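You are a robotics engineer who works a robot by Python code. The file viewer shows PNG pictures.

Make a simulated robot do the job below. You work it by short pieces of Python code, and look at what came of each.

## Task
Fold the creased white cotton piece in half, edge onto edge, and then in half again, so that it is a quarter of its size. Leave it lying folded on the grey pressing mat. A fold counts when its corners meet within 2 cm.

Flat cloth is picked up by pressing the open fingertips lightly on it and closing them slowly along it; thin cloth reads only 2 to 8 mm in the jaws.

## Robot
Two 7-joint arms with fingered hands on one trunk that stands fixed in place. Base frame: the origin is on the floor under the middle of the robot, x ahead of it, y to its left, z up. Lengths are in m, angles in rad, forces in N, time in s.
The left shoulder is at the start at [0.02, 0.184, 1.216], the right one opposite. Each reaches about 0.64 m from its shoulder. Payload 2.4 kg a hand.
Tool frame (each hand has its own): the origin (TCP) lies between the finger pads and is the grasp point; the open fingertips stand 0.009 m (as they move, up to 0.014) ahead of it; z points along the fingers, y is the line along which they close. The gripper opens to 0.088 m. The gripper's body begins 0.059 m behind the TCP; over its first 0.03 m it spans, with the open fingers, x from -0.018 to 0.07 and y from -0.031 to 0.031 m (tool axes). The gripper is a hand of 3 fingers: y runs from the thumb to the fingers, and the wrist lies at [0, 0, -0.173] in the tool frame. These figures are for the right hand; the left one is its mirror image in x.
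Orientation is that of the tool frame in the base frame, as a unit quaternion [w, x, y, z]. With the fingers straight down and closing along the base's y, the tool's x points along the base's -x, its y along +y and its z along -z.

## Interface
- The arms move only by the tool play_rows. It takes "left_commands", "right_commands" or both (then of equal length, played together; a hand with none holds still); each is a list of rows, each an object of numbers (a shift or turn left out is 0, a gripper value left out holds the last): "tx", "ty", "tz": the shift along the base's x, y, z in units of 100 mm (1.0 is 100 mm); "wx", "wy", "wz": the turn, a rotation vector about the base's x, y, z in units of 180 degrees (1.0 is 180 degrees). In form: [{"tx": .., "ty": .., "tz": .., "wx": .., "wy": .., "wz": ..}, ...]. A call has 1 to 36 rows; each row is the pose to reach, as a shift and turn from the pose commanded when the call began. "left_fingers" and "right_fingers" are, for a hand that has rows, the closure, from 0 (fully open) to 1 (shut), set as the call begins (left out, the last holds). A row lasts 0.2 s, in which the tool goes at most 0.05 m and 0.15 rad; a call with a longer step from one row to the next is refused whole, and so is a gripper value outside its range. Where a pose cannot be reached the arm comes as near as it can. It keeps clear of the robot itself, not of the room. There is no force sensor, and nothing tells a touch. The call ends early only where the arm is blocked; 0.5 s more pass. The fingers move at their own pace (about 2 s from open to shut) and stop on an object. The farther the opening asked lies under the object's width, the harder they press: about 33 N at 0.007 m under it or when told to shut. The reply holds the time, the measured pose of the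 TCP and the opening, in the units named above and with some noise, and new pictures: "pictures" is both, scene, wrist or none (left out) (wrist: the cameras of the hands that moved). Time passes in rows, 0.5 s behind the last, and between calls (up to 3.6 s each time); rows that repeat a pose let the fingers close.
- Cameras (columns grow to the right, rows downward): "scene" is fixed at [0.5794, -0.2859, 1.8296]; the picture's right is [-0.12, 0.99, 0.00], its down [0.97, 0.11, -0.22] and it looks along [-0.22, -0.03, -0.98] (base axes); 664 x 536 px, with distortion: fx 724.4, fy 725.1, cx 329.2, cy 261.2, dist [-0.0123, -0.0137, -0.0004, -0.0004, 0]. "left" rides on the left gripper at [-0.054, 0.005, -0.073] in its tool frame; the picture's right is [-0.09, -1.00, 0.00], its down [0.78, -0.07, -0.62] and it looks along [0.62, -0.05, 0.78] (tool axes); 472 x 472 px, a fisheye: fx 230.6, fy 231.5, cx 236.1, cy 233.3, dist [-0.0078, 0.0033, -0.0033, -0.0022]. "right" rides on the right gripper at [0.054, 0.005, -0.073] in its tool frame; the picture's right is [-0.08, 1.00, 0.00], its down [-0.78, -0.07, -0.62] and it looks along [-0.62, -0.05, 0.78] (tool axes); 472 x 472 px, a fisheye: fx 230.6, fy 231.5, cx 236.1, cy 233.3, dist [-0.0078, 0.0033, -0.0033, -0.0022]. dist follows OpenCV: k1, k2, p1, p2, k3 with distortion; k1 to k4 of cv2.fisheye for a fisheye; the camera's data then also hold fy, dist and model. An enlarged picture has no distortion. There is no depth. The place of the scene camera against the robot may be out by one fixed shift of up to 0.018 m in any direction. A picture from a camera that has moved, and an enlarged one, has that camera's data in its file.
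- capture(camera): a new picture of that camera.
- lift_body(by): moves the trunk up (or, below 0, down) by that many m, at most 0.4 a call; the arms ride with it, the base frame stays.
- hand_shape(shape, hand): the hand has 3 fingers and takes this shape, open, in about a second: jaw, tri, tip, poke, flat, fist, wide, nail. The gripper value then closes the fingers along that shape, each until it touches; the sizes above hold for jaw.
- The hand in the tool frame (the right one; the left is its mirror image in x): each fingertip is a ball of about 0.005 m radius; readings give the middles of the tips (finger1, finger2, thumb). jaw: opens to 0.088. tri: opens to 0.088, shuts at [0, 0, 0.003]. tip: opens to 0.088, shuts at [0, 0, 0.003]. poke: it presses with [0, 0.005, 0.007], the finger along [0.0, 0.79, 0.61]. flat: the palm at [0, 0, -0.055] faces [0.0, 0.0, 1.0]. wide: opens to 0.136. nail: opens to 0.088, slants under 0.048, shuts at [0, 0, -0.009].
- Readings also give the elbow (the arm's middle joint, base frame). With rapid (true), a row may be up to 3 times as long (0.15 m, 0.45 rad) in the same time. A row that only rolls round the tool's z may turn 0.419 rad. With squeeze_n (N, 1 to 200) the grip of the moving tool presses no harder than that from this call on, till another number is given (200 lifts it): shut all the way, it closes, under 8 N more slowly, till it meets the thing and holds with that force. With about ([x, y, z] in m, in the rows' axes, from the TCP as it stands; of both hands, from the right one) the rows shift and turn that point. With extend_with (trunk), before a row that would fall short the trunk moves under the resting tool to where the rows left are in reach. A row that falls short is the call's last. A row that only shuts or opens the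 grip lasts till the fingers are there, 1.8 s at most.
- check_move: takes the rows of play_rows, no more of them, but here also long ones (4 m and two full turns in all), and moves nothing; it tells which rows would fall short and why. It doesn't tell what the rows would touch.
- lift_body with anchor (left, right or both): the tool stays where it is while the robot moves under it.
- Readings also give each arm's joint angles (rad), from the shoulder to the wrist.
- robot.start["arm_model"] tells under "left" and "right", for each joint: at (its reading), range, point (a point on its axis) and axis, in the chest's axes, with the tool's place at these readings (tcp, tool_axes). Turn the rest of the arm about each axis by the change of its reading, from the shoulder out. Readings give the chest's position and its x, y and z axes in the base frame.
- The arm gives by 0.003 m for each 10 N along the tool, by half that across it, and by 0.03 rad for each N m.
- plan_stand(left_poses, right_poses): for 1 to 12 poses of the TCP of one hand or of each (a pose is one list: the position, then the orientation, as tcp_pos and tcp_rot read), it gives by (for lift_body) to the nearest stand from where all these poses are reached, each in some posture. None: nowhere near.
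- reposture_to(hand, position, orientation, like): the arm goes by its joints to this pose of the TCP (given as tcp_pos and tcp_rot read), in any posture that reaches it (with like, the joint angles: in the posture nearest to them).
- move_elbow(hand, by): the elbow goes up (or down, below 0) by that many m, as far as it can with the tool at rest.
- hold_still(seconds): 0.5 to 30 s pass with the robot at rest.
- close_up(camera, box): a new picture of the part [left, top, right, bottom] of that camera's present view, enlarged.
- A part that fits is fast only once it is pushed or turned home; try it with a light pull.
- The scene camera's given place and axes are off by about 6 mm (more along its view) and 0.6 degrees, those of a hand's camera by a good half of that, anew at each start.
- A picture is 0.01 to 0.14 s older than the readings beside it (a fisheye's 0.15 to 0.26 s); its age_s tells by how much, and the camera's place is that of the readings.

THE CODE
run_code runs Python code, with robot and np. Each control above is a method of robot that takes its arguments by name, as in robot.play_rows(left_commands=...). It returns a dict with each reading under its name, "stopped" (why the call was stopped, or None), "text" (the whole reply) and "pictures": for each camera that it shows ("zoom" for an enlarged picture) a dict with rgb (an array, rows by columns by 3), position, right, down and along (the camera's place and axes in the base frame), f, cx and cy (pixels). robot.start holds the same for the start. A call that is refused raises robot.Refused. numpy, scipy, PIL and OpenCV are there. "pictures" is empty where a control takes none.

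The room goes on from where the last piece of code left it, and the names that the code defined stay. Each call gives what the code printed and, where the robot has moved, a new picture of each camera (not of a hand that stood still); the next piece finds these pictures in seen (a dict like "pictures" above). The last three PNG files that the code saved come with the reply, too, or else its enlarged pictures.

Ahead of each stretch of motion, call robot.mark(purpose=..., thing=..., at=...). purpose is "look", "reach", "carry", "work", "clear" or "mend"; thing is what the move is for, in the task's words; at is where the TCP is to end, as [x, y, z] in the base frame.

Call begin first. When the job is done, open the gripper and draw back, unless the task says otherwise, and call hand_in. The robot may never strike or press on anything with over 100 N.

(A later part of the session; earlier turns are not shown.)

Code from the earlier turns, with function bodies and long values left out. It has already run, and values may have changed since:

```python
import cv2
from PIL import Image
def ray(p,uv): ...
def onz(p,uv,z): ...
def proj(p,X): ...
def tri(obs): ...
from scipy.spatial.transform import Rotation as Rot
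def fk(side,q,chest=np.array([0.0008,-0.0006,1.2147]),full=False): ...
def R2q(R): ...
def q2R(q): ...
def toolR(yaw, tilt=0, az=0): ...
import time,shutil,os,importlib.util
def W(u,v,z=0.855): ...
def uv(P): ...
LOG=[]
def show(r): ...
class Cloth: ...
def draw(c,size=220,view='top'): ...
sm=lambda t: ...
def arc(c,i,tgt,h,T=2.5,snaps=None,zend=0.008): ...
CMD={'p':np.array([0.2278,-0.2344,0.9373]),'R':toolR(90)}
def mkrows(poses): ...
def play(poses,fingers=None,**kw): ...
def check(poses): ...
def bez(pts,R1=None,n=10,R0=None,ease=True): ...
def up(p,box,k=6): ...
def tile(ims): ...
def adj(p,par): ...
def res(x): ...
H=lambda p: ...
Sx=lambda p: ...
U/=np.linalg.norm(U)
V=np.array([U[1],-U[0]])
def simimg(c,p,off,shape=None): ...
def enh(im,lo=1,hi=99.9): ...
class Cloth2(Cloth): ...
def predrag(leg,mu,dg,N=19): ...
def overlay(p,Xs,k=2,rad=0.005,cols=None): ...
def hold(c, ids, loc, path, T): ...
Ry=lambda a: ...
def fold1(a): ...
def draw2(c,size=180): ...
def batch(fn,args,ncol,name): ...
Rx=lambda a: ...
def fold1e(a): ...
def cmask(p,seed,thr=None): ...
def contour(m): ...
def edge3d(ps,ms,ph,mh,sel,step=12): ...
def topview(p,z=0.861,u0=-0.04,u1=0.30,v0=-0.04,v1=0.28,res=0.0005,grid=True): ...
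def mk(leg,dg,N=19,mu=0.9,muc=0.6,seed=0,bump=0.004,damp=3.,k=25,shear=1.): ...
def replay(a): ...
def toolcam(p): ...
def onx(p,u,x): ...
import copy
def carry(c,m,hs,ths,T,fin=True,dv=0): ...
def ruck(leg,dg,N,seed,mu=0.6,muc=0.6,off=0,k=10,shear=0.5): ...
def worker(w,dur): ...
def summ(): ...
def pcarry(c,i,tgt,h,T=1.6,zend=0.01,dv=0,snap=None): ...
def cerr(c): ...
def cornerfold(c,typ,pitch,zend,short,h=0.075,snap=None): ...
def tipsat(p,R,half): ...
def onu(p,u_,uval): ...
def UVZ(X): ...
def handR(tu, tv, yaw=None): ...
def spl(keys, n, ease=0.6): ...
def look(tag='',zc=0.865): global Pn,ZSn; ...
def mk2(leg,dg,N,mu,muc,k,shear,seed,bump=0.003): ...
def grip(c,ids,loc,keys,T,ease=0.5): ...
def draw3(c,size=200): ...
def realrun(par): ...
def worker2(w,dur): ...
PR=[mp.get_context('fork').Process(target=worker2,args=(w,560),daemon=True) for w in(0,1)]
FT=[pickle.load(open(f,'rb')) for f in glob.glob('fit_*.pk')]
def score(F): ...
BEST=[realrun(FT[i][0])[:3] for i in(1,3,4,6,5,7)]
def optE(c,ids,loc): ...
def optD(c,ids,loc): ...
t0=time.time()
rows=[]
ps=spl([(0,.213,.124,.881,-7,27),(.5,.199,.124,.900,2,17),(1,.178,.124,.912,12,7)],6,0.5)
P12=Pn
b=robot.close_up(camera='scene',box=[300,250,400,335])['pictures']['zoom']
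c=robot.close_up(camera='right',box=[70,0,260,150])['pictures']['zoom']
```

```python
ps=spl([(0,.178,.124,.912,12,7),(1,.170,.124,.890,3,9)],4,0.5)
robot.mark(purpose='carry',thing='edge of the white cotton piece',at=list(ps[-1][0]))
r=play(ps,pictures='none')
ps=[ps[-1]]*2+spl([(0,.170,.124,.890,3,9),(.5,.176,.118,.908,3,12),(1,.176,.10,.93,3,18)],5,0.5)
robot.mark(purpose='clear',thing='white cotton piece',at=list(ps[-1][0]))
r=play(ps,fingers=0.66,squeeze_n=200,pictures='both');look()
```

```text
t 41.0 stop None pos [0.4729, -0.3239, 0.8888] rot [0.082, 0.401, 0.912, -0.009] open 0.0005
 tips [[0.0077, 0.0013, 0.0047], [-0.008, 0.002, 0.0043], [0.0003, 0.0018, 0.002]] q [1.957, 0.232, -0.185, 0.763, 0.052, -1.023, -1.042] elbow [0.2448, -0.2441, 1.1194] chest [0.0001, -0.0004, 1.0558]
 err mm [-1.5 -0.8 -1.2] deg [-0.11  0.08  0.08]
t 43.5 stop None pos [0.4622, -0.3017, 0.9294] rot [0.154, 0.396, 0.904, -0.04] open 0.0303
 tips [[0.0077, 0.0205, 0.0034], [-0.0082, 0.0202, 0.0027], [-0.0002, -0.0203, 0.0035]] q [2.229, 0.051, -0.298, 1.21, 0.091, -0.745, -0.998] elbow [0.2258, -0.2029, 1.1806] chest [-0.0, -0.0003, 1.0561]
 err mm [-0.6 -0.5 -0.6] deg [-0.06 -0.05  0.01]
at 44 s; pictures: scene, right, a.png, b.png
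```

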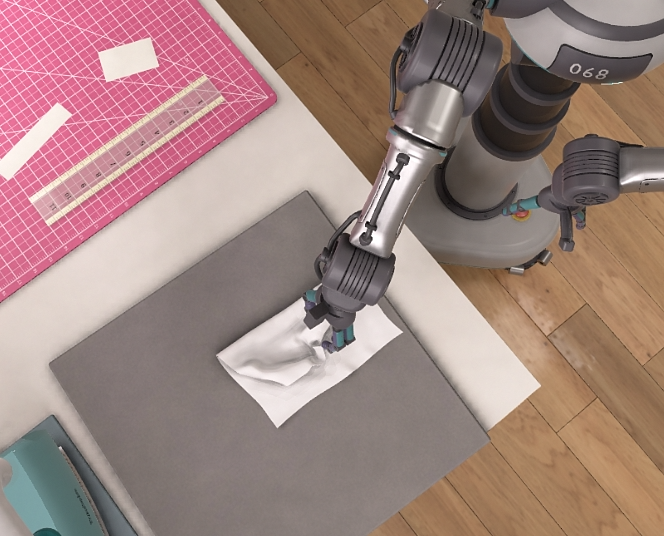

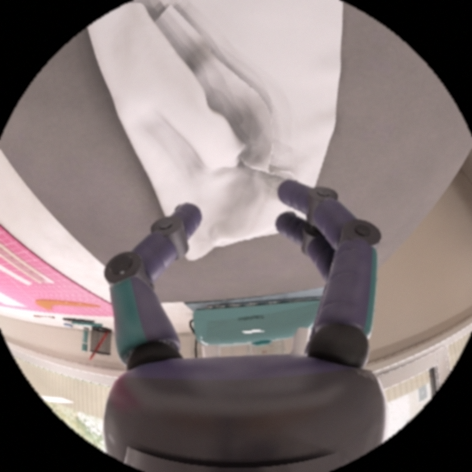

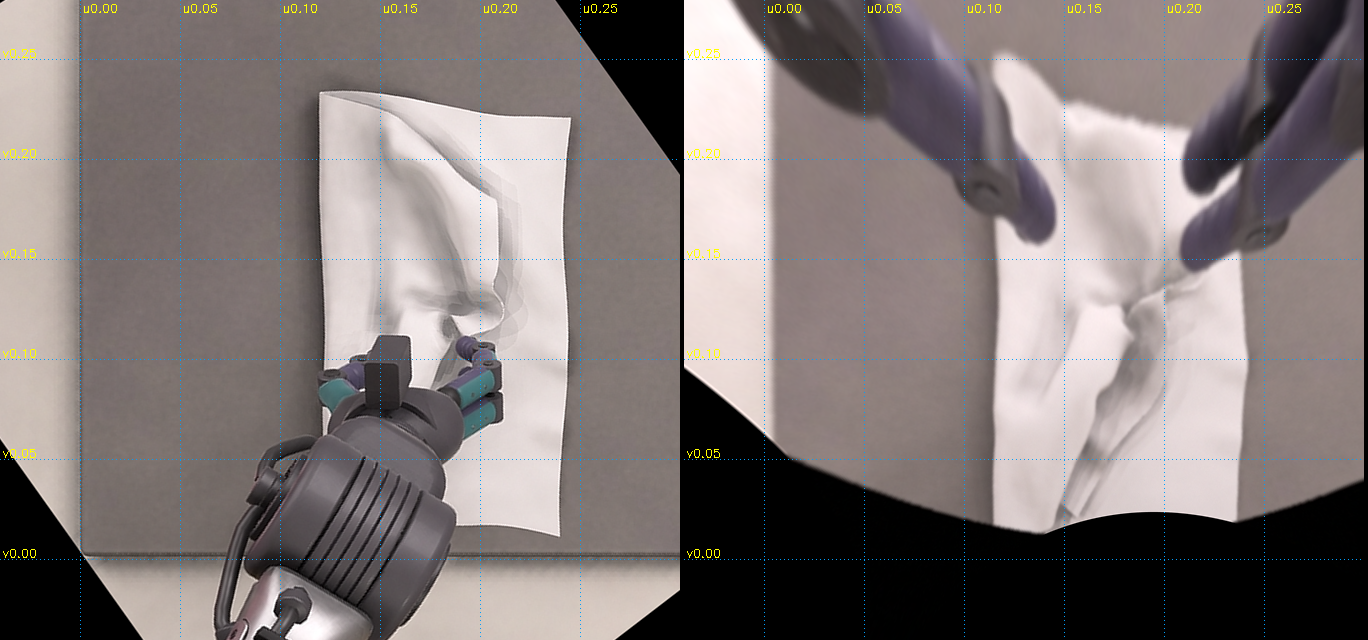

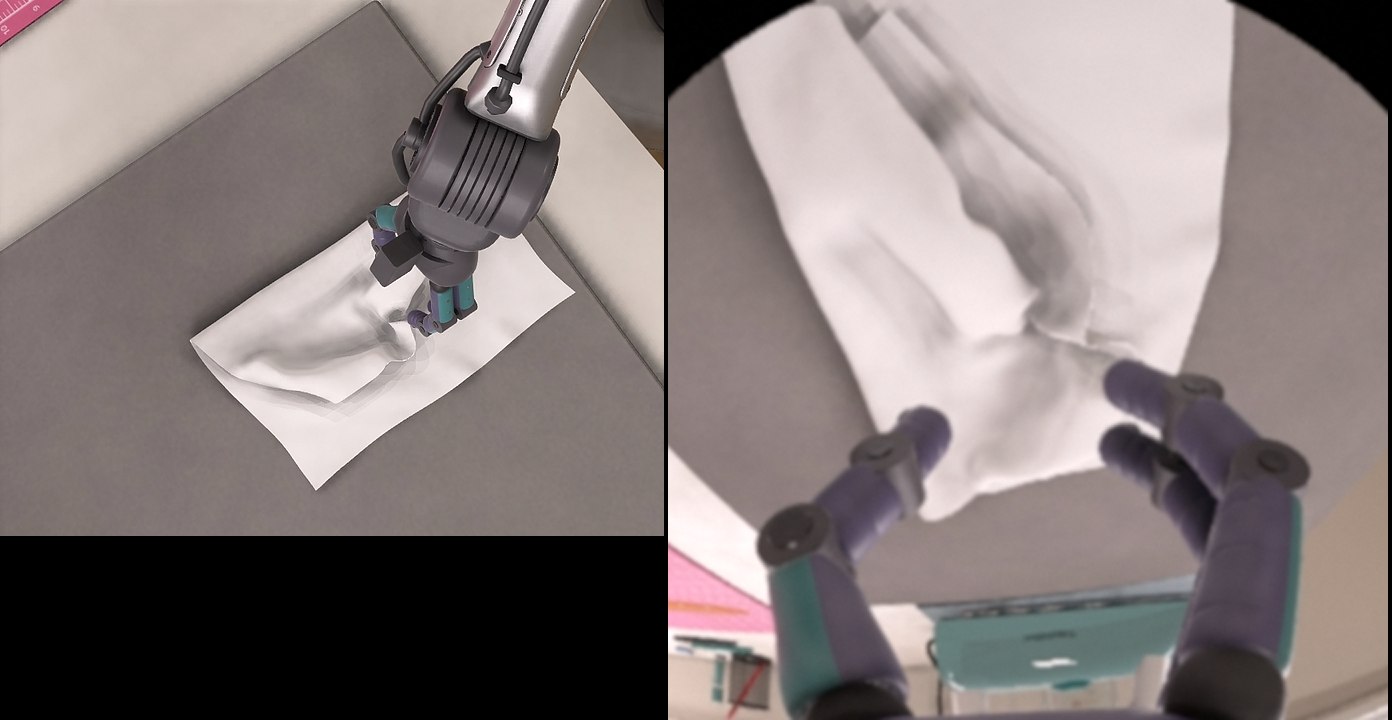

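```python
ZS13=ZSn;P13=Pn
c12=c
c13=robot.close_up(camera='right',box=[110,0,290,180])['pictures']['zoom']
d13=robot.close_up(camera='scene',box=[215,315,345,420])['pictures']['zoom']
Image.fromarray(tile([cv2.resize(c13['rgb'],None,fx=1.6,fy=1.6,interpolation=cv2.INTER_CUBIC),d13['rgb']])).save('a.png')
for zz in(0.864,0.87,0.876):print(zz,UVZ(onz(H(c12),(284,5),zz)).round(4))
```

```text
0.864 [[0.1562 0.0212 0.864 ]]
0.87 [[0.1567 0.0233 0.87  ]]
0.876 [[0.1572 0.0254 0.876 ]]
at 44 s; pictures: a.png
```

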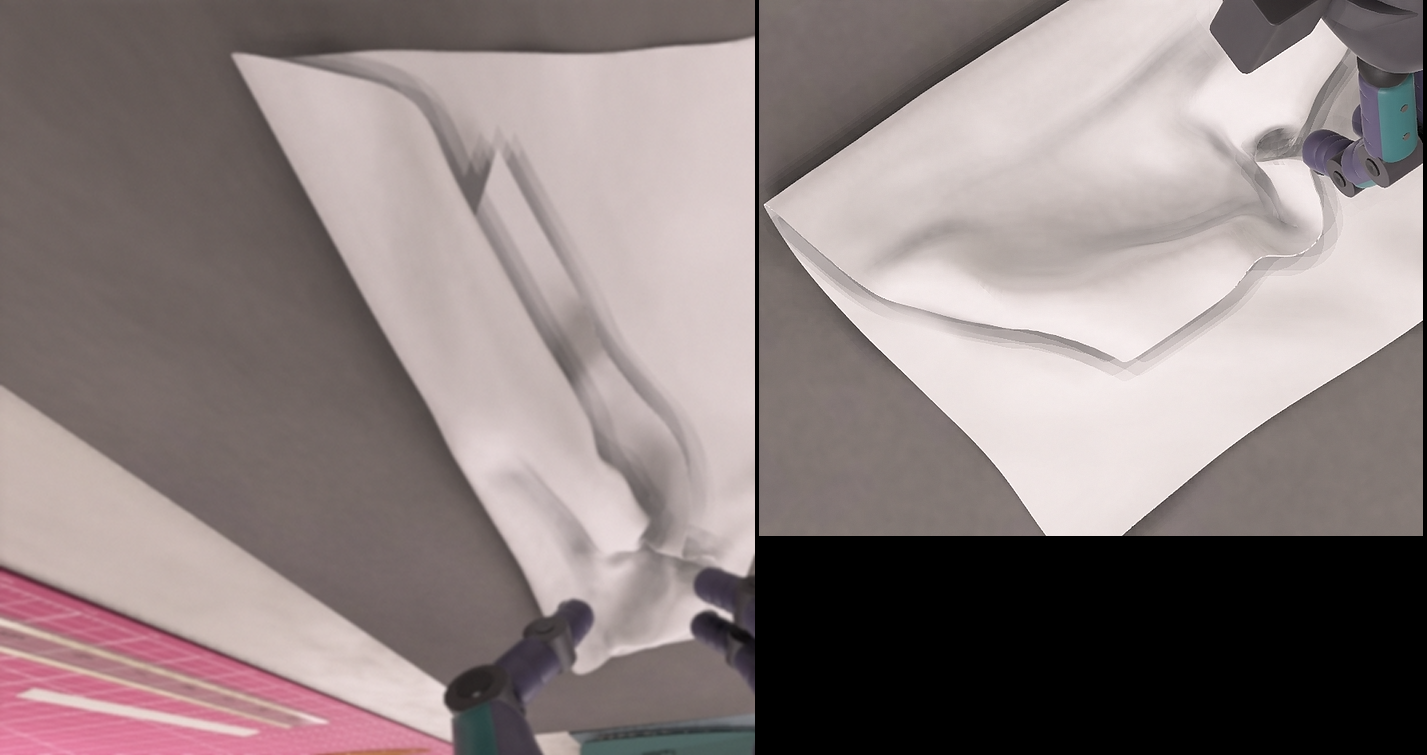

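```python
def flow(pts,R1,n=None,step=0.14,vmax=0.03):
    ang=np.linalg.norm(Rot.from_matrix(R1@CMD['R'].T).as_rotvec());Ld=sum(np.linalg.norm(np.array(a)-b) for a,b in zip(pts[:-1],pts[1:]))
    return bez(pts,R1,n=n or max(3,int(np.ceil(1.25*ang/step)),int(np.ceil(1.25*Ld/vmax))))
Rg=toolR(-85,45,-85);tg=W(0.186,0.012,0.895)
ps=flow([CMD['p'],W(0.19,0.04,0.94),W(0.20,0.0,0.925),tg],Rg);print(len(ps))
print(min(tipsat(p,R,0.021)[:,2].min() for p,R in ps))
rr=check(ps)
robot.mark(purpose='reach',thing='near upper corner of the white cotton piece',at=list(tg))
r=play(ps,pictures='both');look()
Z14=robot.close_up(camera='right',box=[140,90,360,310])['pictures']['zoom'];ZS14=robot.close_up(camera='scene',box=[300,250,410,340])['pictures']['zoom']
Image.fromarray(tile([cv2.resize(Z14['rgb'],None,fx=1.5,fy=1.5,interpolation=cv2.INTER_CUBIC),ZS14['rgb']])).save('b.png')
```

```text
20
0.8780294372515229
every row is in reach
right fingertips at the last pose, as now bent (base frame): [[0.419, -0.245, 0.907], [0.403, -0.246, 0.907], [0.408, -0.217, 0.878]]
t 48.0 stop None pos [0.4103, -0.2296, 0.8949] rot [0.382, 0.923, 0.04, 0.017] open 0.0303
 tips [[0.0077, 0.0205, 0.0034], [-0.0082, 0.0202, 0.0027], [-0.0002, -0.0203, 0.0035]] q [2.145, -0.291, -0.051, 1.386, -0.716, -0.988, 2.173] elbow [0.23, -0.1183, 1.1586] chest [0.0008, -0.0006, 1.0571]
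 err mm [-0.7 -0.3 -0.1] deg [ 0.04 -0.04 -0.02]
at 48 s; pictures: scene, right, a.png, b.png
```

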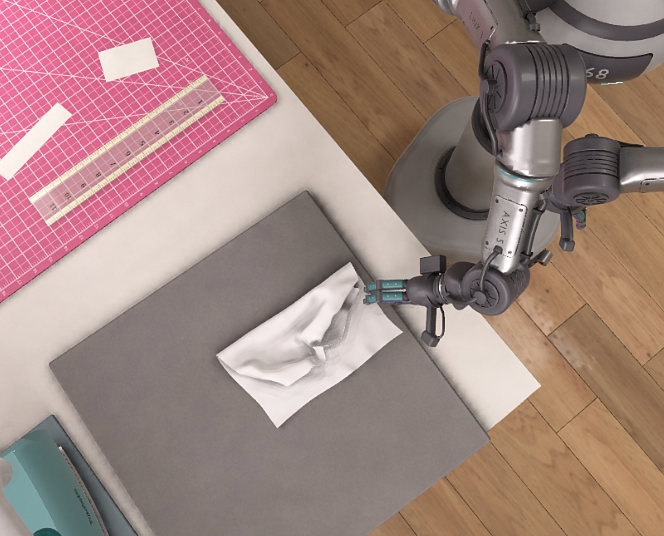

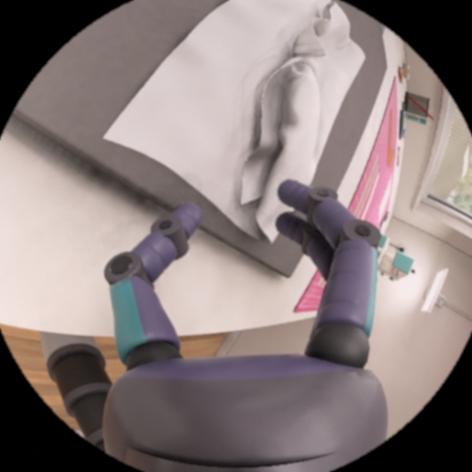

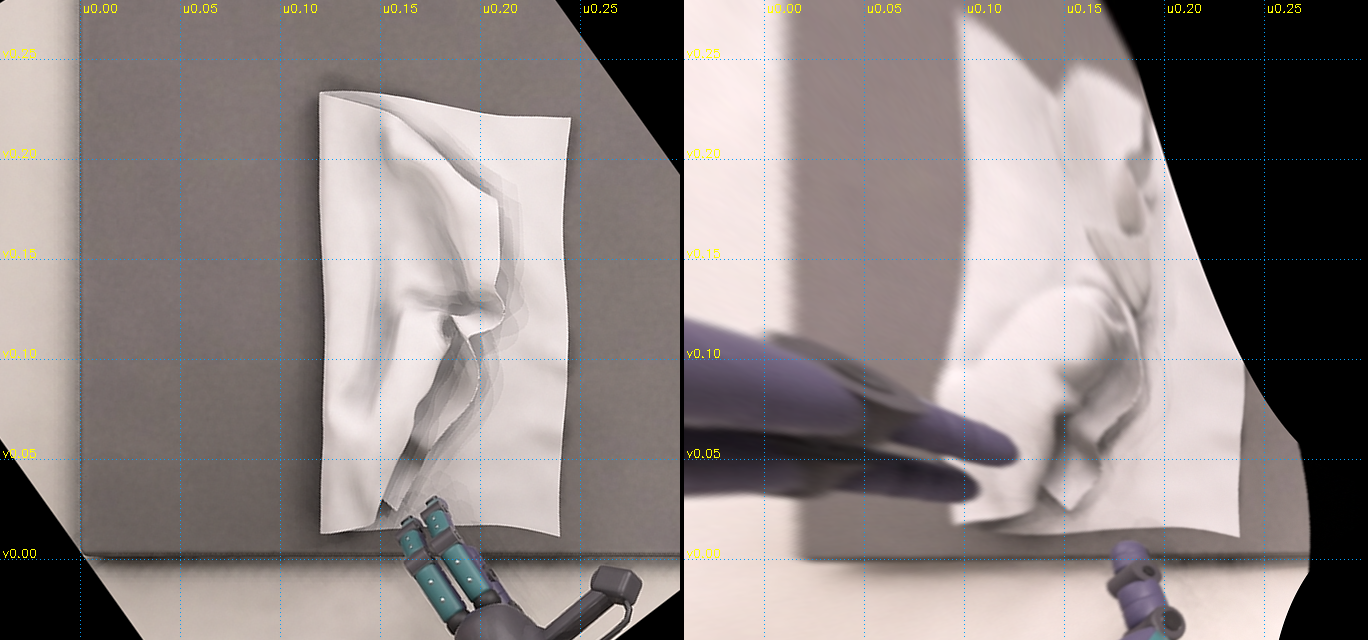

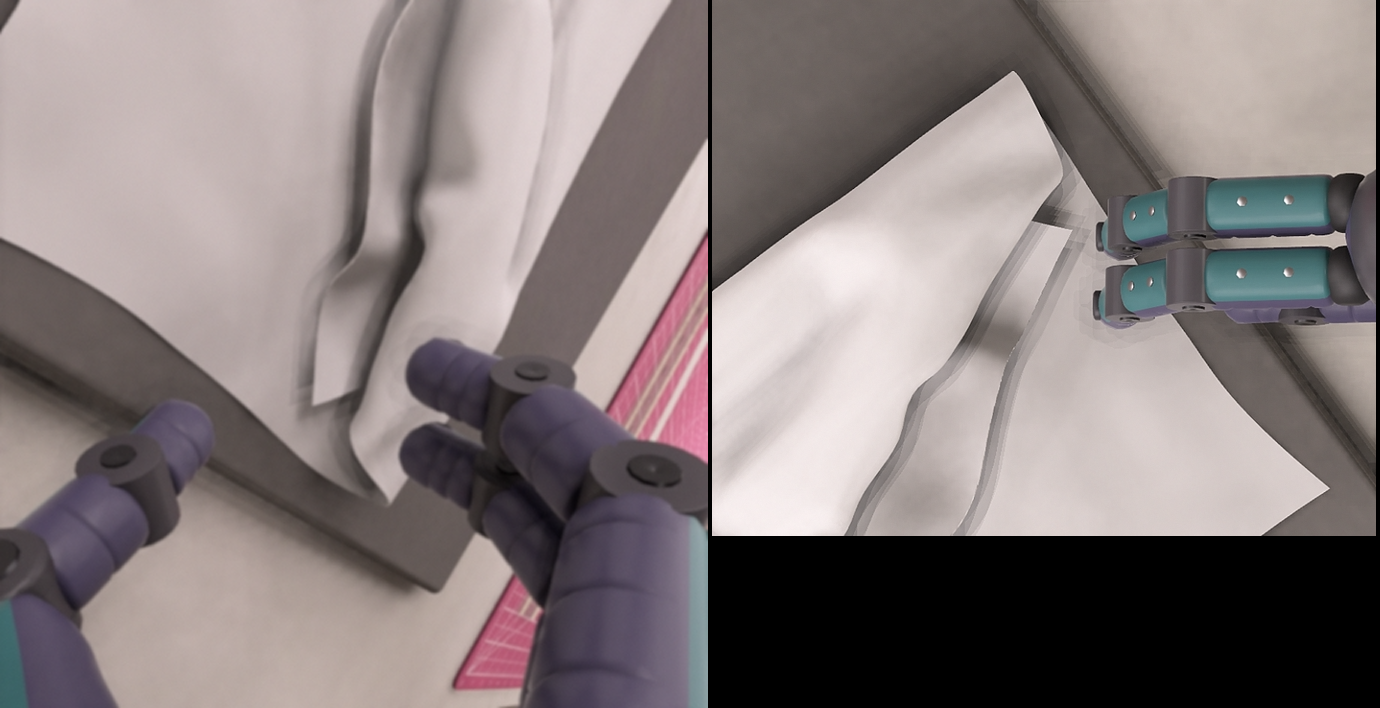

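```python
def T3(*o):
    X,e=tri(list(o));return UVZ(X)[0].round(4).tolist(),np.round(np.array(e)*1000,1).tolist()
print('tip',T3((H(Z14),(313/1.5,405/1.5)),(Sx(ZS14),(361,230))),T3((H(Z14),(313/1.5,405/1.5)),(H(c13),(502/1.6,148/1.6))))
print('B',T3((H(Pn),(104,138)),(Sx(ZS14),(618,488))))
print('foldend',T3((H(Z14),(388/1.5,503/1.5)),(Sx(ZS14),(302,71))))
def curve3(p1,pts1,p2,pts2):
    pts2=np.array(pts2,float);t=np.linspace(0,len(pts2)-1,400);c2=np.c_[np.interp(t,np.arange(len(pts2)),pts2[:,0]),np.interp(t,np.arange(len(pts2)),pts2[:,1])]
    d2=ray(p2,c2);b=p2['position']-p1['position']
    for u_ in pts1:
        d1=ray(p1,u_)[0];n=np.cross(d1,d2);e=np.abs(n@b)/np.linalg.norm(n,axis=1);k=np.argmin(e);print('  ',u_,T3((p1,u_),(p2,c2[k])))
curve3(Sx(ZS14),[(349,253),(335,281),(322,308),(308,340),(297,365),(286,402),(277,440),(270,485),(255,515)],H(Z14),np.array([(313,405),(316,330),(324,295),(340,272),(358,250),(368,200),(372,120),(383,50),(410,0)])/1.5)
print('ridge front');curve3(Sx(ZS14),[(345,180),(322,222),(285,275),(255,335)],H(Z14),np.array([(360,470),(350,432),(362,392),(372,345),(398,295),(420,265),(415,215)])/1.5)
```

```text
tip ([0.1589, 0.0239, 0.8704], [0.7, 0.7]) ([0.1587, 0.0223, 0.8708], [0.9, 0.9])
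B ([0.2393, 0.0114, 0.8709], [1.2, 1.2])
foldend ([0.1228, 0.015, 0.8796], [0.2, 0.2])
   (349, 253) ([0.1616, 0.0297, 0.8684], [0.1, 0.1])
   (335, 281) ([0.1648, 0.0357, 0.8666], [0.0, 0.0])
   (322, 308) ([0.1681, 0.0418, 0.8663], [0.0, 0.0])
   (308, 340) ([0.1727, 0.0492, 0.8708], [0.0, 0.0])
   (297, 365) ([0.1761, 0.0548, 0.8731], [0.0, 0.0])
   (286, 402) ([0.1815, 0.0618, 0.8732], [0.1, 0.1])
   (277, 440) ([0.1872, 0.0684, 0.8725], [0.0, 0.0])
   (270, 485) ([0.1946, 0.0757, 0.8739], [0.0, 0.0])
   (255, 515) ([0.1981, 0.0824, 0.8768], [0.3, 0.3])
ridge front
   (345, 180) ([0.1486, 0.0217, 0.8771], [0.0, 0.0])
   (322, 222) ([0.1533, 0.0315, 0.8762], [0.0, 0.0])
   (285, 275) ([0.1581, 0.0453, 0.8754], [0.0, 0.0])
   (255, 335) ([0.1658, 0.0592, 0.8796], [0.0, 0.0])
at 48 s; pictures: none, as the robot has not moved
```

```python
P14=Pn
Z14b=robot.close_up(camera='right',box=[85,100,205,220])['pictures']['zoom']
Image.fromarray(cv2.resize(Z14b['rgb'],None,fx=1.5,fy=1.5,interpolation=cv2.INTER_CUBIC)).save('a.png')
print(proj(H(Z14b),W(0.2395,0.0105,0.861))*1.5,proj(H(P14),W(0.2395,0.0105,0.861)))
curve3(Sx(ZS14),[(590,462),(555,428),(522,395),(500,362)],H(Z14),np.array([(0,240),(60,267),(120,303),(180,352),(240,410),(300,465)])/1.5)
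rr=LOG[-1];tp=np.array(rr['right_tcp_pos'])+np.array(rr['right_fingertips'])@q2R(rr['right_tcp_rot']).T
Image.fromarray(overlay(Sx(ZS14),tp)).save('b.png')
```

```text
[[133.90841299 263.76382633]] [[ 95.30309574 135.72021469]]
   (590, 462) ([0.231, 0.0133, 0.8769], [1.8, 1.8])
   (555, 428) ([0.2207, 0.0144, 0.8629], [0.0, 0.0])
   (522, 395) ([0.2103, 0.016, 0.8628], [0.0, 0.0])
   (500, 362) ([0.2015, 0.016, 0.8653], [0.0, 0.0])
at 48 s; pictures: a.png, b.png
```

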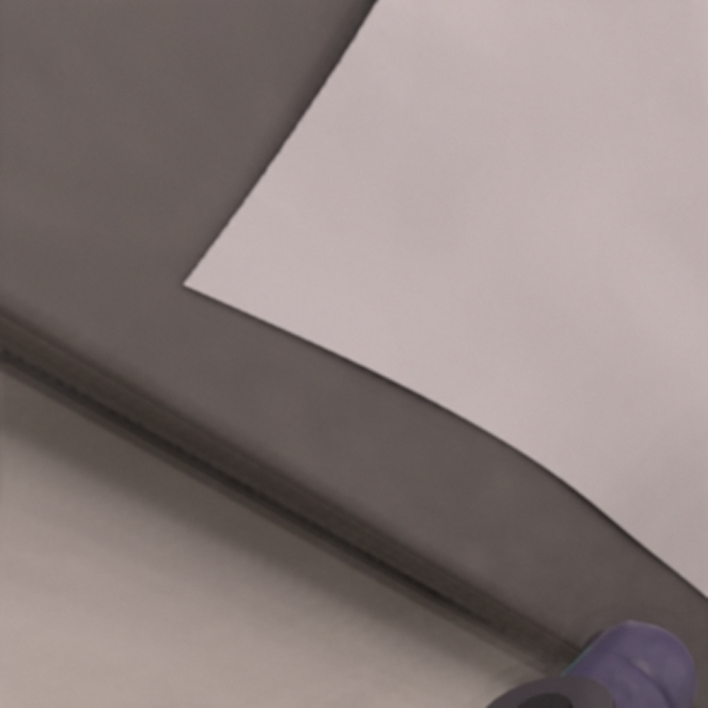

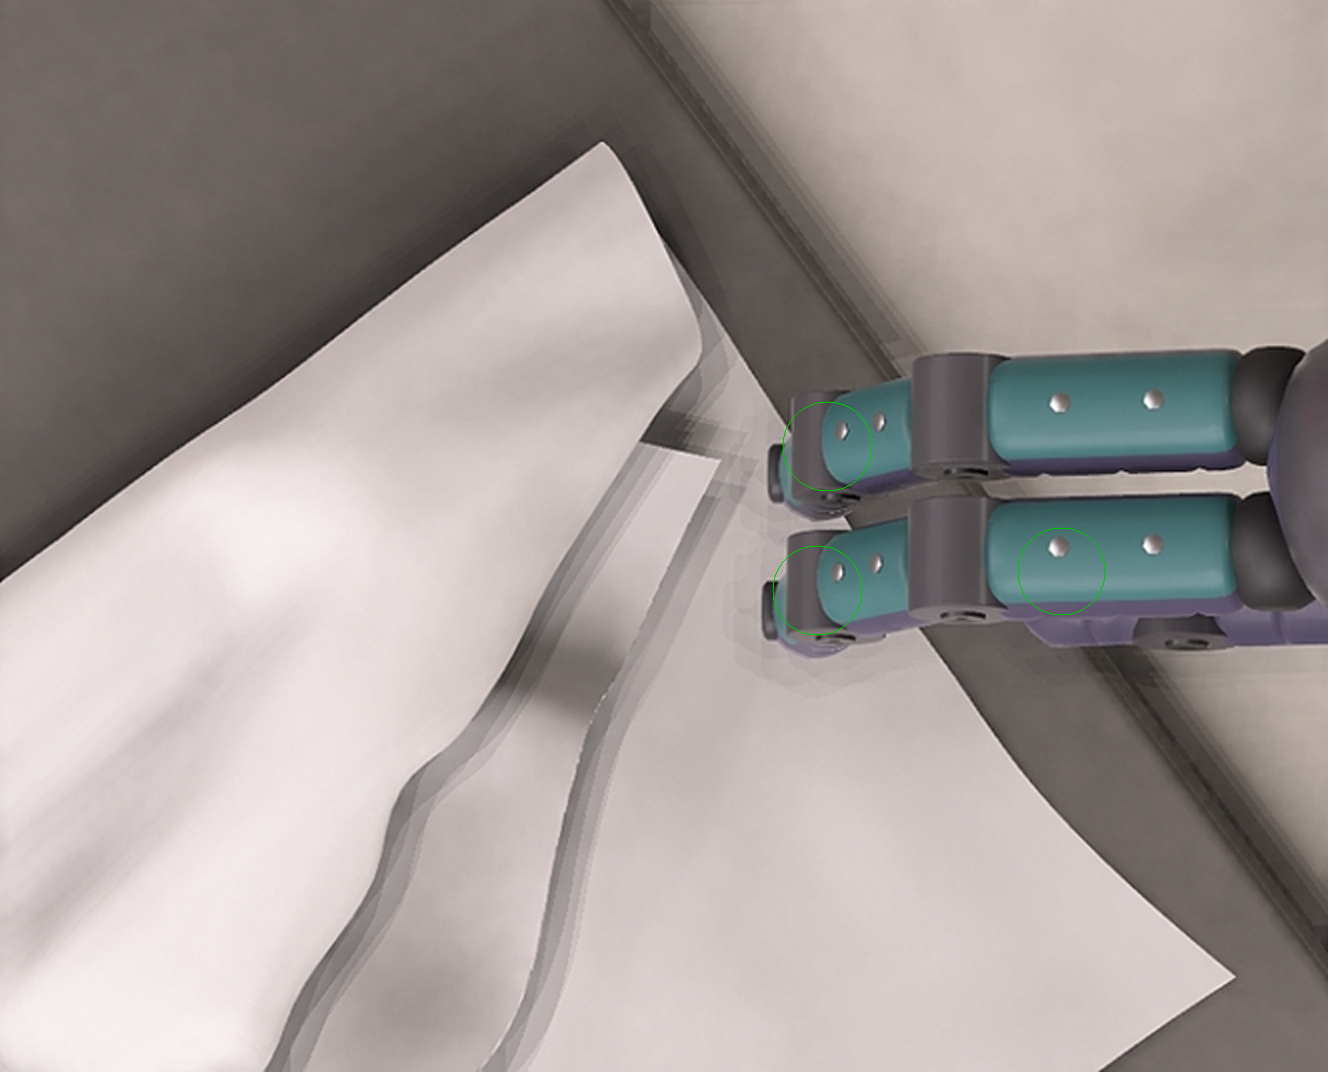

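```python
def tcp_for(tip_world,R,tip_tool): return np.array(tip_world)-R@np.array(tip_tool)
Rg=toolR(-85,20,-85);th=np.array([0,-0.0385,0.003]);tg=tcp_for(W(0.1605,0.028,0.886),Rg,th)
ps=flow([CMD['p'],(CMD['p']+tg)/2+[0,0,0.008],tg],Rg,n=6)
print([tipsat(p,R,0.0385)[2,2].round(3) for p,R in ps])
robot.mark(purpose='reach',thing='near upper corner of the white cotton piece',at=list(tg))
r=play(ps,fingers=0.25,pictures='both')
def tipsw(r=None):
    r=r or LOG[-1];return np.array(r['right_tcp_pos'])+np.array(r['right_fingertips'])@q2R(r['right_tcp_rot']).T
print(UVZ(tipsw()).round(4))
Z15=robot.close_up(camera='right',box=[70,150,220,300])['pictures']['zoom'];ZS15=robot.close_up(camera='scene',box=[300,250,410,340])['pictures']['zoom']
Image.fromarray(tile([overlay(H(Z15),[tipsw()[2],W(0.1587,0.0285,0.864),W(0.1587,0.0228,0.8706)],k=1.5,rad=0.001),ZS15['rgb']])).save('b.png')
```

```text
[np.float64(0.87), np.float64(0.875), np.float64(0.879), np.float64(0.883), np.float64(0.885), np.float64(0.886)]
t 49.5 stop None pos [0.4038, -0.2931, 0.9014] rot [0.172, 0.984, 0.043, 0.007] open 0.0657
 tips [[0.0085, 0.0378, 0.0035], [-0.0081, 0.0382, 0.0038], [0.0002, -0.0394, 0.0031]] q [2.281, 0.185, 0.019, 1.424, -0.635, -0.874, 1.773] elbow [0.2157, -0.2271, 1.1895] chest [0.0009, -0.0008, 1.057]
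 err mm [-2.2  0.2 -0.6] deg [ 0.17  0.07 -0.01]
[[0.1224 0.0888 0.9109]
 [0.1088 0.0791 0.9108]
 [0.1597 0.0258 0.8851]]
at 50 s; pictures: scene, right, b.png
```

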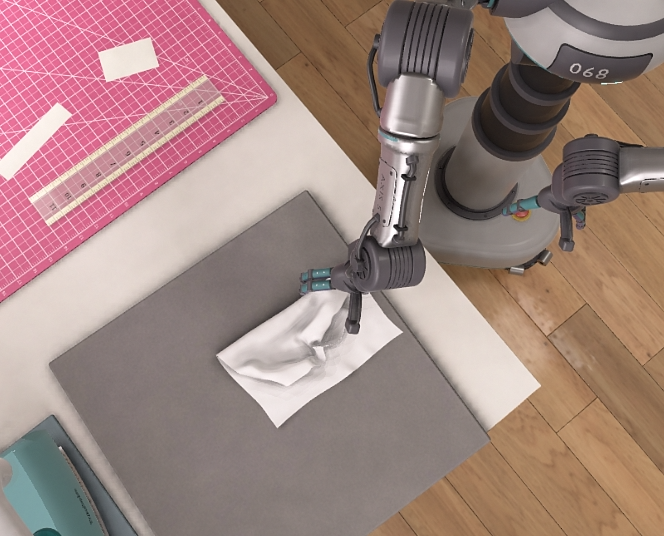

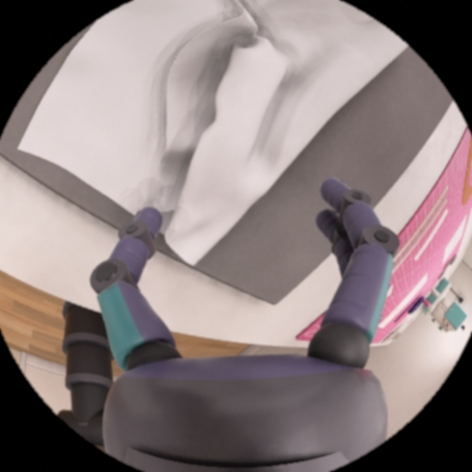

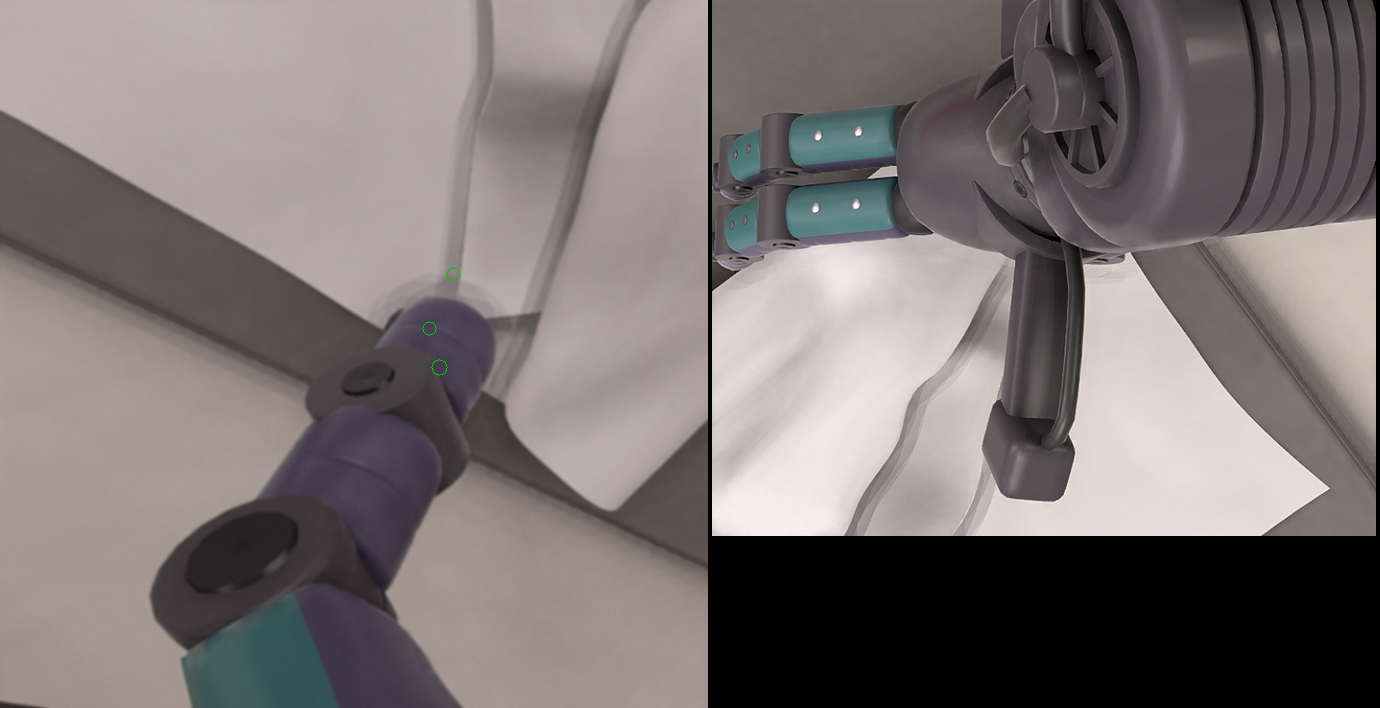

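```python
o14=(H(Z14),(313/1.5,405/1.5));o13=(H(c13),(502/1.6,148/1.6));o15=(H(Z15),(455/1.5,322/1.5))
print(T3(o14,o15),T3(o13,o15),T3(o13,o14,o15))
P15=robot.capture(camera='right')['pictures']['right']
Image.fromarray(tile([up(P15,(0,130,40,170),10),up(P15,(255,285,295,325),10),up(P14,(270,258,310,298),10)])).save('a.png')
print(proj(H(P15),W(0.2395,0.0105,0.861)),proj(H(P15),W(0,0,0.858)),proj(H(P14),W(0,0,0.858)))
print(UVZ(onz(H(P14),(104,138),0.8605)),UVZ(onz(H(P15),(19,149),0.8605)))
```

```text
([0.1552, 0.024, 0.8677], [0.1, 0.1]) ([0.1558, 0.0219, 0.8644], [1.8, 1.8]) ([0.1568, 0.0231, 0.8686], [2.2, 0.6, 1.8])
[[ 14.87636398 146.35494485]] [[272.71491032 304.35918006]] [[288.92031455 276.79805622]]
[[0.23590632 0.01160226 0.8605    ]] [[0.23648488 0.01039311 0.8605    ]]
at 50 s; pictures: a.png
```

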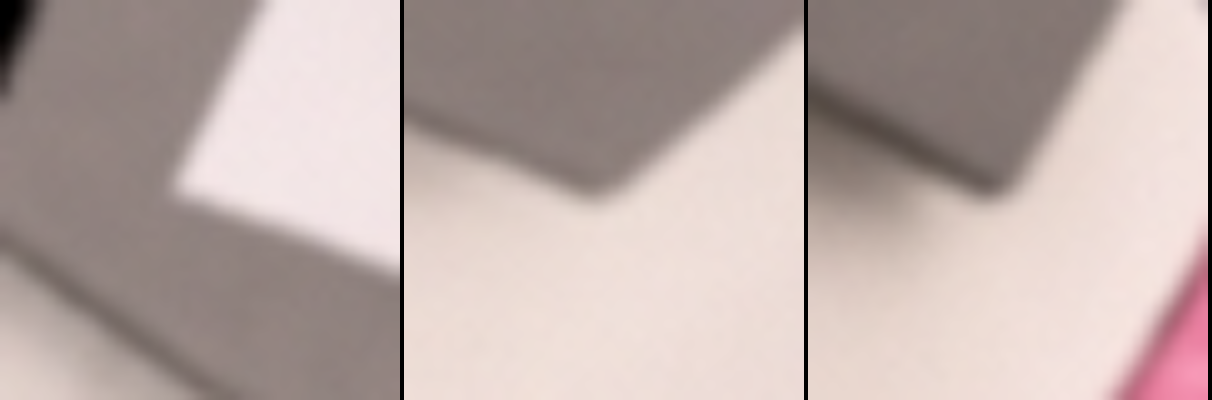

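```python
def d3(du,dv,dz=0): return np.r_[du*U+dv*V,dz]
p0=CMD['p'].copy();tg=p0+d3(-0.0043,0.0036,-0.0151)
robot.mark(purpose='reach',thing='near upper corner of the white cotton piece',at=list(tg))
r=play([(p0+d3(-0.002,0.002,-0.004),CMD['R']),(p0+d3(-0.0038,0.0033,-0.010),CMD['R']),(p0+d3(-0.0043,0.0036,-0.014),CMD['R']),(tg,CMD['R'])],pictures='wrist')
print(UVZ(tipsw()).round(4))
Z16=robot.close_up(camera='right',box=[70,130,220,280])['pictures']['zoom'];ZS16=robot.close_up(camera='scene',box=[300,250,410,340])['pictures']['zoom']
Image.fromarray(tile([cv2.resize(Z16['rgb'],None,fx=1.5,fy=1.5,interpolation=cv2.INTER_CUBIC),ZS16['rgb']])).save('b.png')
```

```text
t 50.6 stop None pos [0.4024, -0.2988, 0.8857] rot [0.173, 0.984, 0.043, 0.007] open 0.0657
 tips [[0.0085, 0.0378, 0.0035], [-0.0081, 0.0382, 0.0038], [0.0002, -0.0394, 0.0031]] q [2.244, 0.192, 0.002, 1.435, -0.646, -0.826, 1.782] elbow [0.2216, -0.2299, 1.1816] chest [0.0008, -0.0006, 1.057]
 err mm [-2.8  0.1 -1.2] deg [ 0.05  0.07 -0.01]
[[0.1175 0.092  0.8953]
 [0.104  0.0824 0.8952]
 [0.1548 0.0291 0.8693]]
at 51 s; pictures: scene, right, b.png
```

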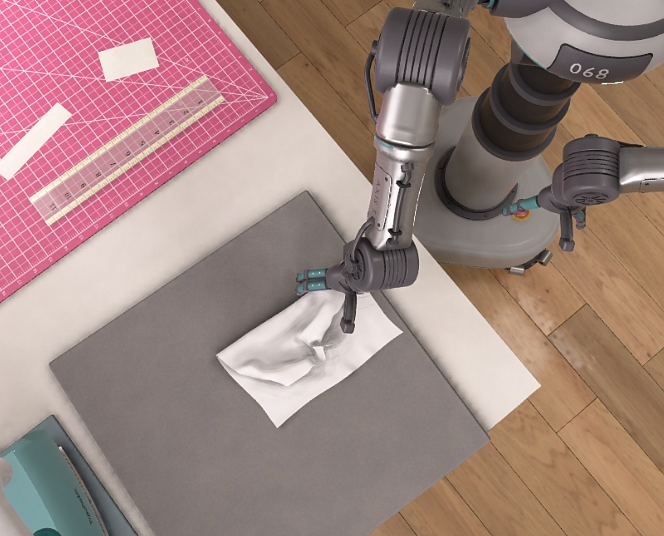

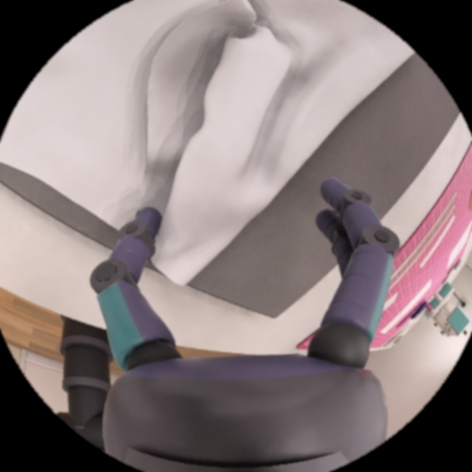

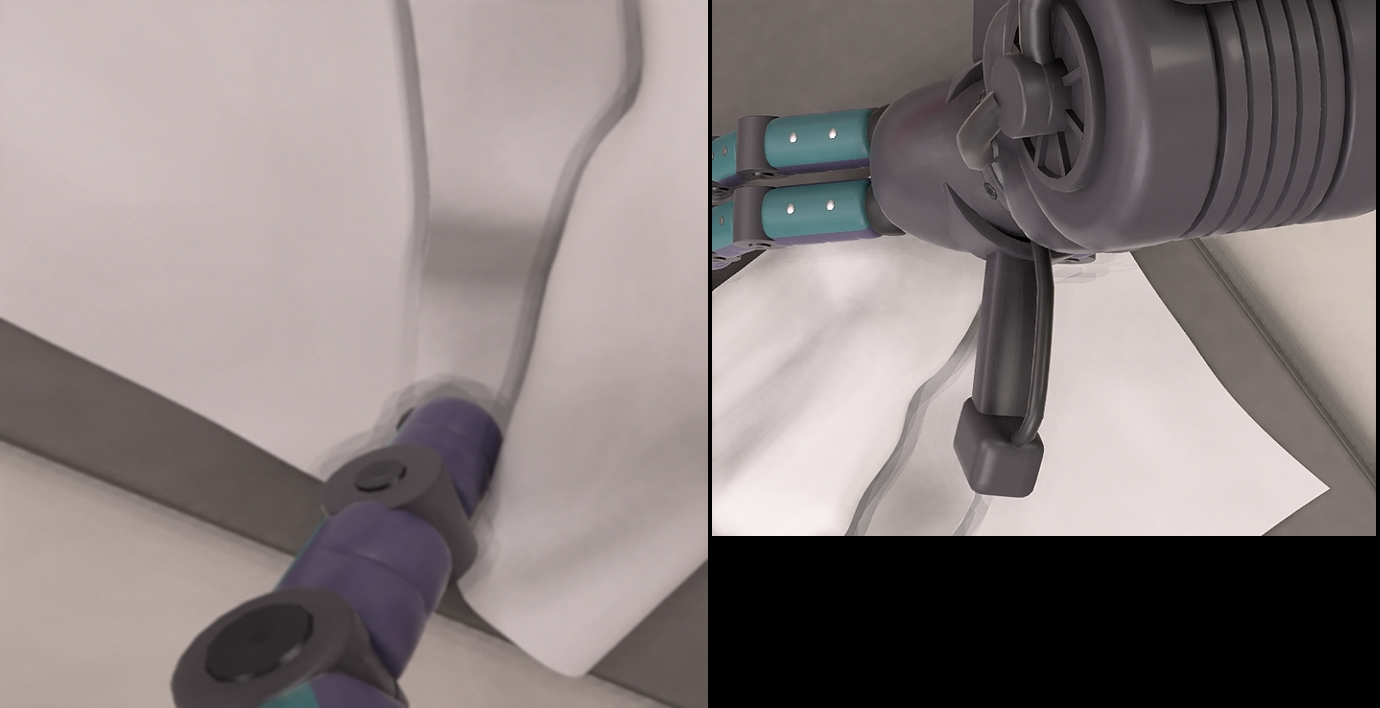

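```python
P16=robot.capture(camera='right')['pictures']['right'];ZS16f=robot.close_up(camera='scene',box=[150,190,420,450])['pictures']['zoom']
p0=CMD['p'].copy();tg=p0+d3(0.013,-0.002,-0.0015)
robot.mark(purpose='work',thing='draw the near corner of the white cotton piece onto its partner',at=list(tg))
r=play([(p0+d3(0,0,-0.0015),CMD['R']),(p0+d3(0.003,-0.0005,-0.0015),CMD['R']),(p0+d3(0.008,-0.0013,-0.0015),CMD['R']),(tg,CMD['R'])],pictures='both')
print(UVZ(tipsw()).round(4))
P17=robot.capture(camera='right')['pictures']['right'];ZS17f=robot.close_up(camera='scene',box=[150,190,420,450])['pictures']['zoom']
Z17=robot.close_up(camera='right',box=[70,130,220,280])['pictures']['zoom']
kw=dict(u0=0.09,u1=0.27,v0=-0.02,v1=0.14,res=0.0004,z=0.863)
Image.fromarray(np.vstack([tile([topview(H(P16),**kw),topview(H(P17),**kw)]),tile([topview(Sx(ZS16f),**kw),topview(Sx(ZS17f),**kw)])])).save('a.png')
Image.fromarray(cv2.resize(Z17['rgb'],None,fx=1.5,fy=1.5,interpolation=cv2.INTER_CUBIC)).save('b.png')
```

```text
t 51.8 stop None pos [0.4113, -0.289, 0.8848] rot [0.172, 0.984, 0.043, 0.008] open 0.0662
 tips [[0.0085, 0.0378, 0.0035], [-0.0081, 0.0382, 0.0038], [0.0001, -0.0375, 0.0033]] q [2.21, 0.168, 0.024, 1.374, -0.625, -0.859, 1.782] elbow [0.2236, -0.2242, 1.1762] chest [0.0006, -0.0007, 1.057]
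 err mm [-2.2 -0.3 -0.6] deg [ 0.17 -0.04  0.01]
[[0.1307 0.0908 0.8943]
 [0.1172 0.0811 0.8942]
 [0.1669 0.0292 0.869 ]]
at 52 s; pictures: scene, right, a.png, b.png
```

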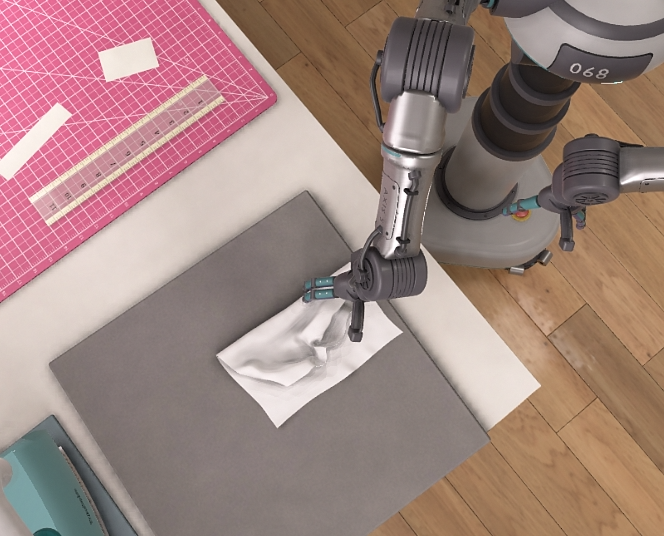

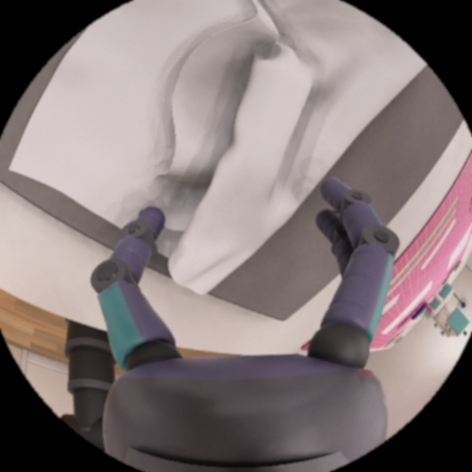

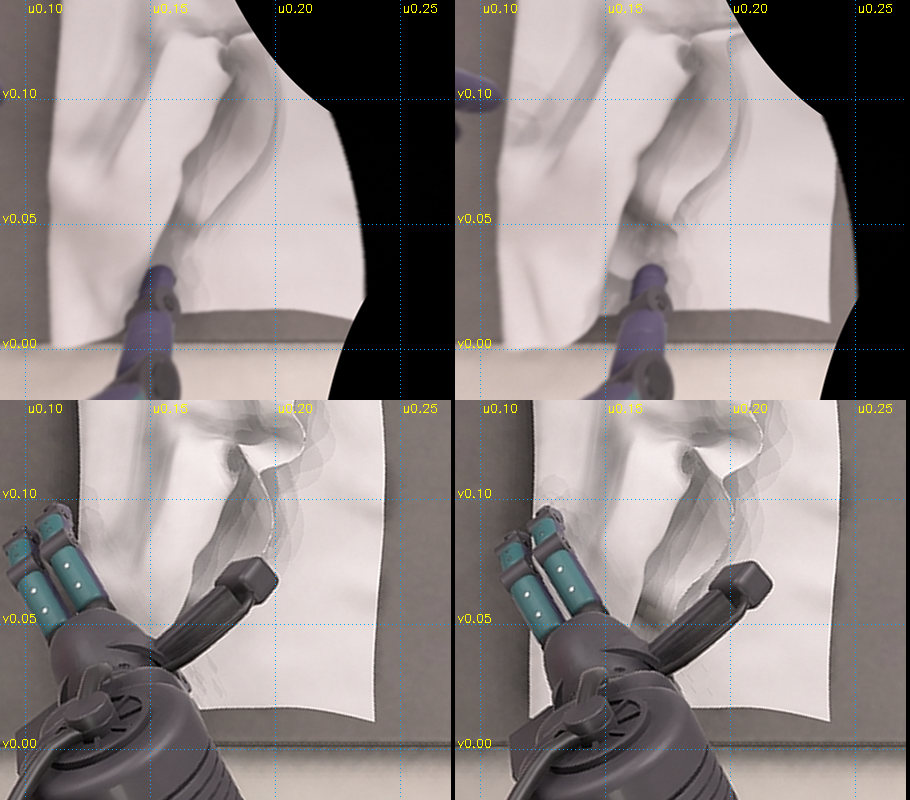

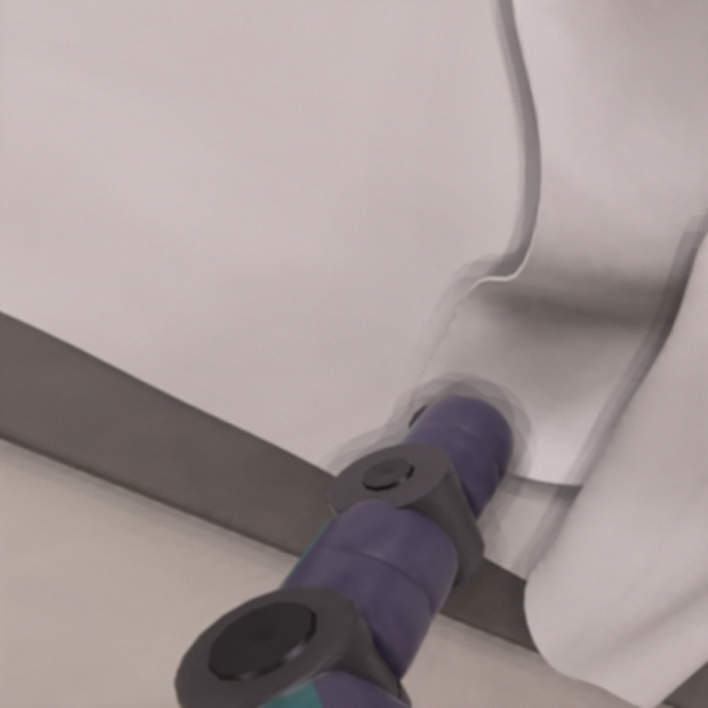

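```python
p0=CMD['p'].copy();tg=p0+d3(0.069,-0.0115,-0.0003)
ps=bez([p0,tg],n=9);check(ps)
robot.mark(purpose='work',thing='draw the near corner of the white cotton piece onto its partner',at=list(tg))
r=play(ps,pictures='both');print(UVZ(tipsw()).round(4));look(zc=0.863)
Z18=robot.close_up(camera='right',box=[60,110,230,280])['pictures']['zoom']
Image.fromarray(cv2.resize(Z18['rgb'],None,fx=1.5,fy=1.5,interpolation=cv2.INTER_CUBIC)).save('c.png')
```

```text
every row is in reach
right fingertips at the last pose, as now bent (base frame): [[0.466, -0.27, 0.894], [0.45, -0.271, 0.894], [0.452, -0.199, 0.869]]
t 54.1 stop None pos [0.4545, -0.2355, 0.8858] rot [0.173, 0.984, 0.043, 0.007] open 0.0662
 tips [[0.0085, 0.0378, 0.0035], [-0.0081, 0.0382, 0.0038], [-0.0002, -0.0392, 0.0035]] q [2.021, 0.035, 0.112, 0.99, -0.532, -1.073, 1.768] elbow [0.2453, -0.19, 1.1378] chest [0.0007, -0.0007, 1.057]
 err mm [-2.4 -1.7  0.7] deg [ 0.05  0.07 -0.01]
[[0.1986 0.0802 0.8954]
 [0.1851 0.0705 0.8953]
 [0.2354 0.0172 0.8691]]
at 54 s; pictures: scene, right, a.png, b.png, c.png
```

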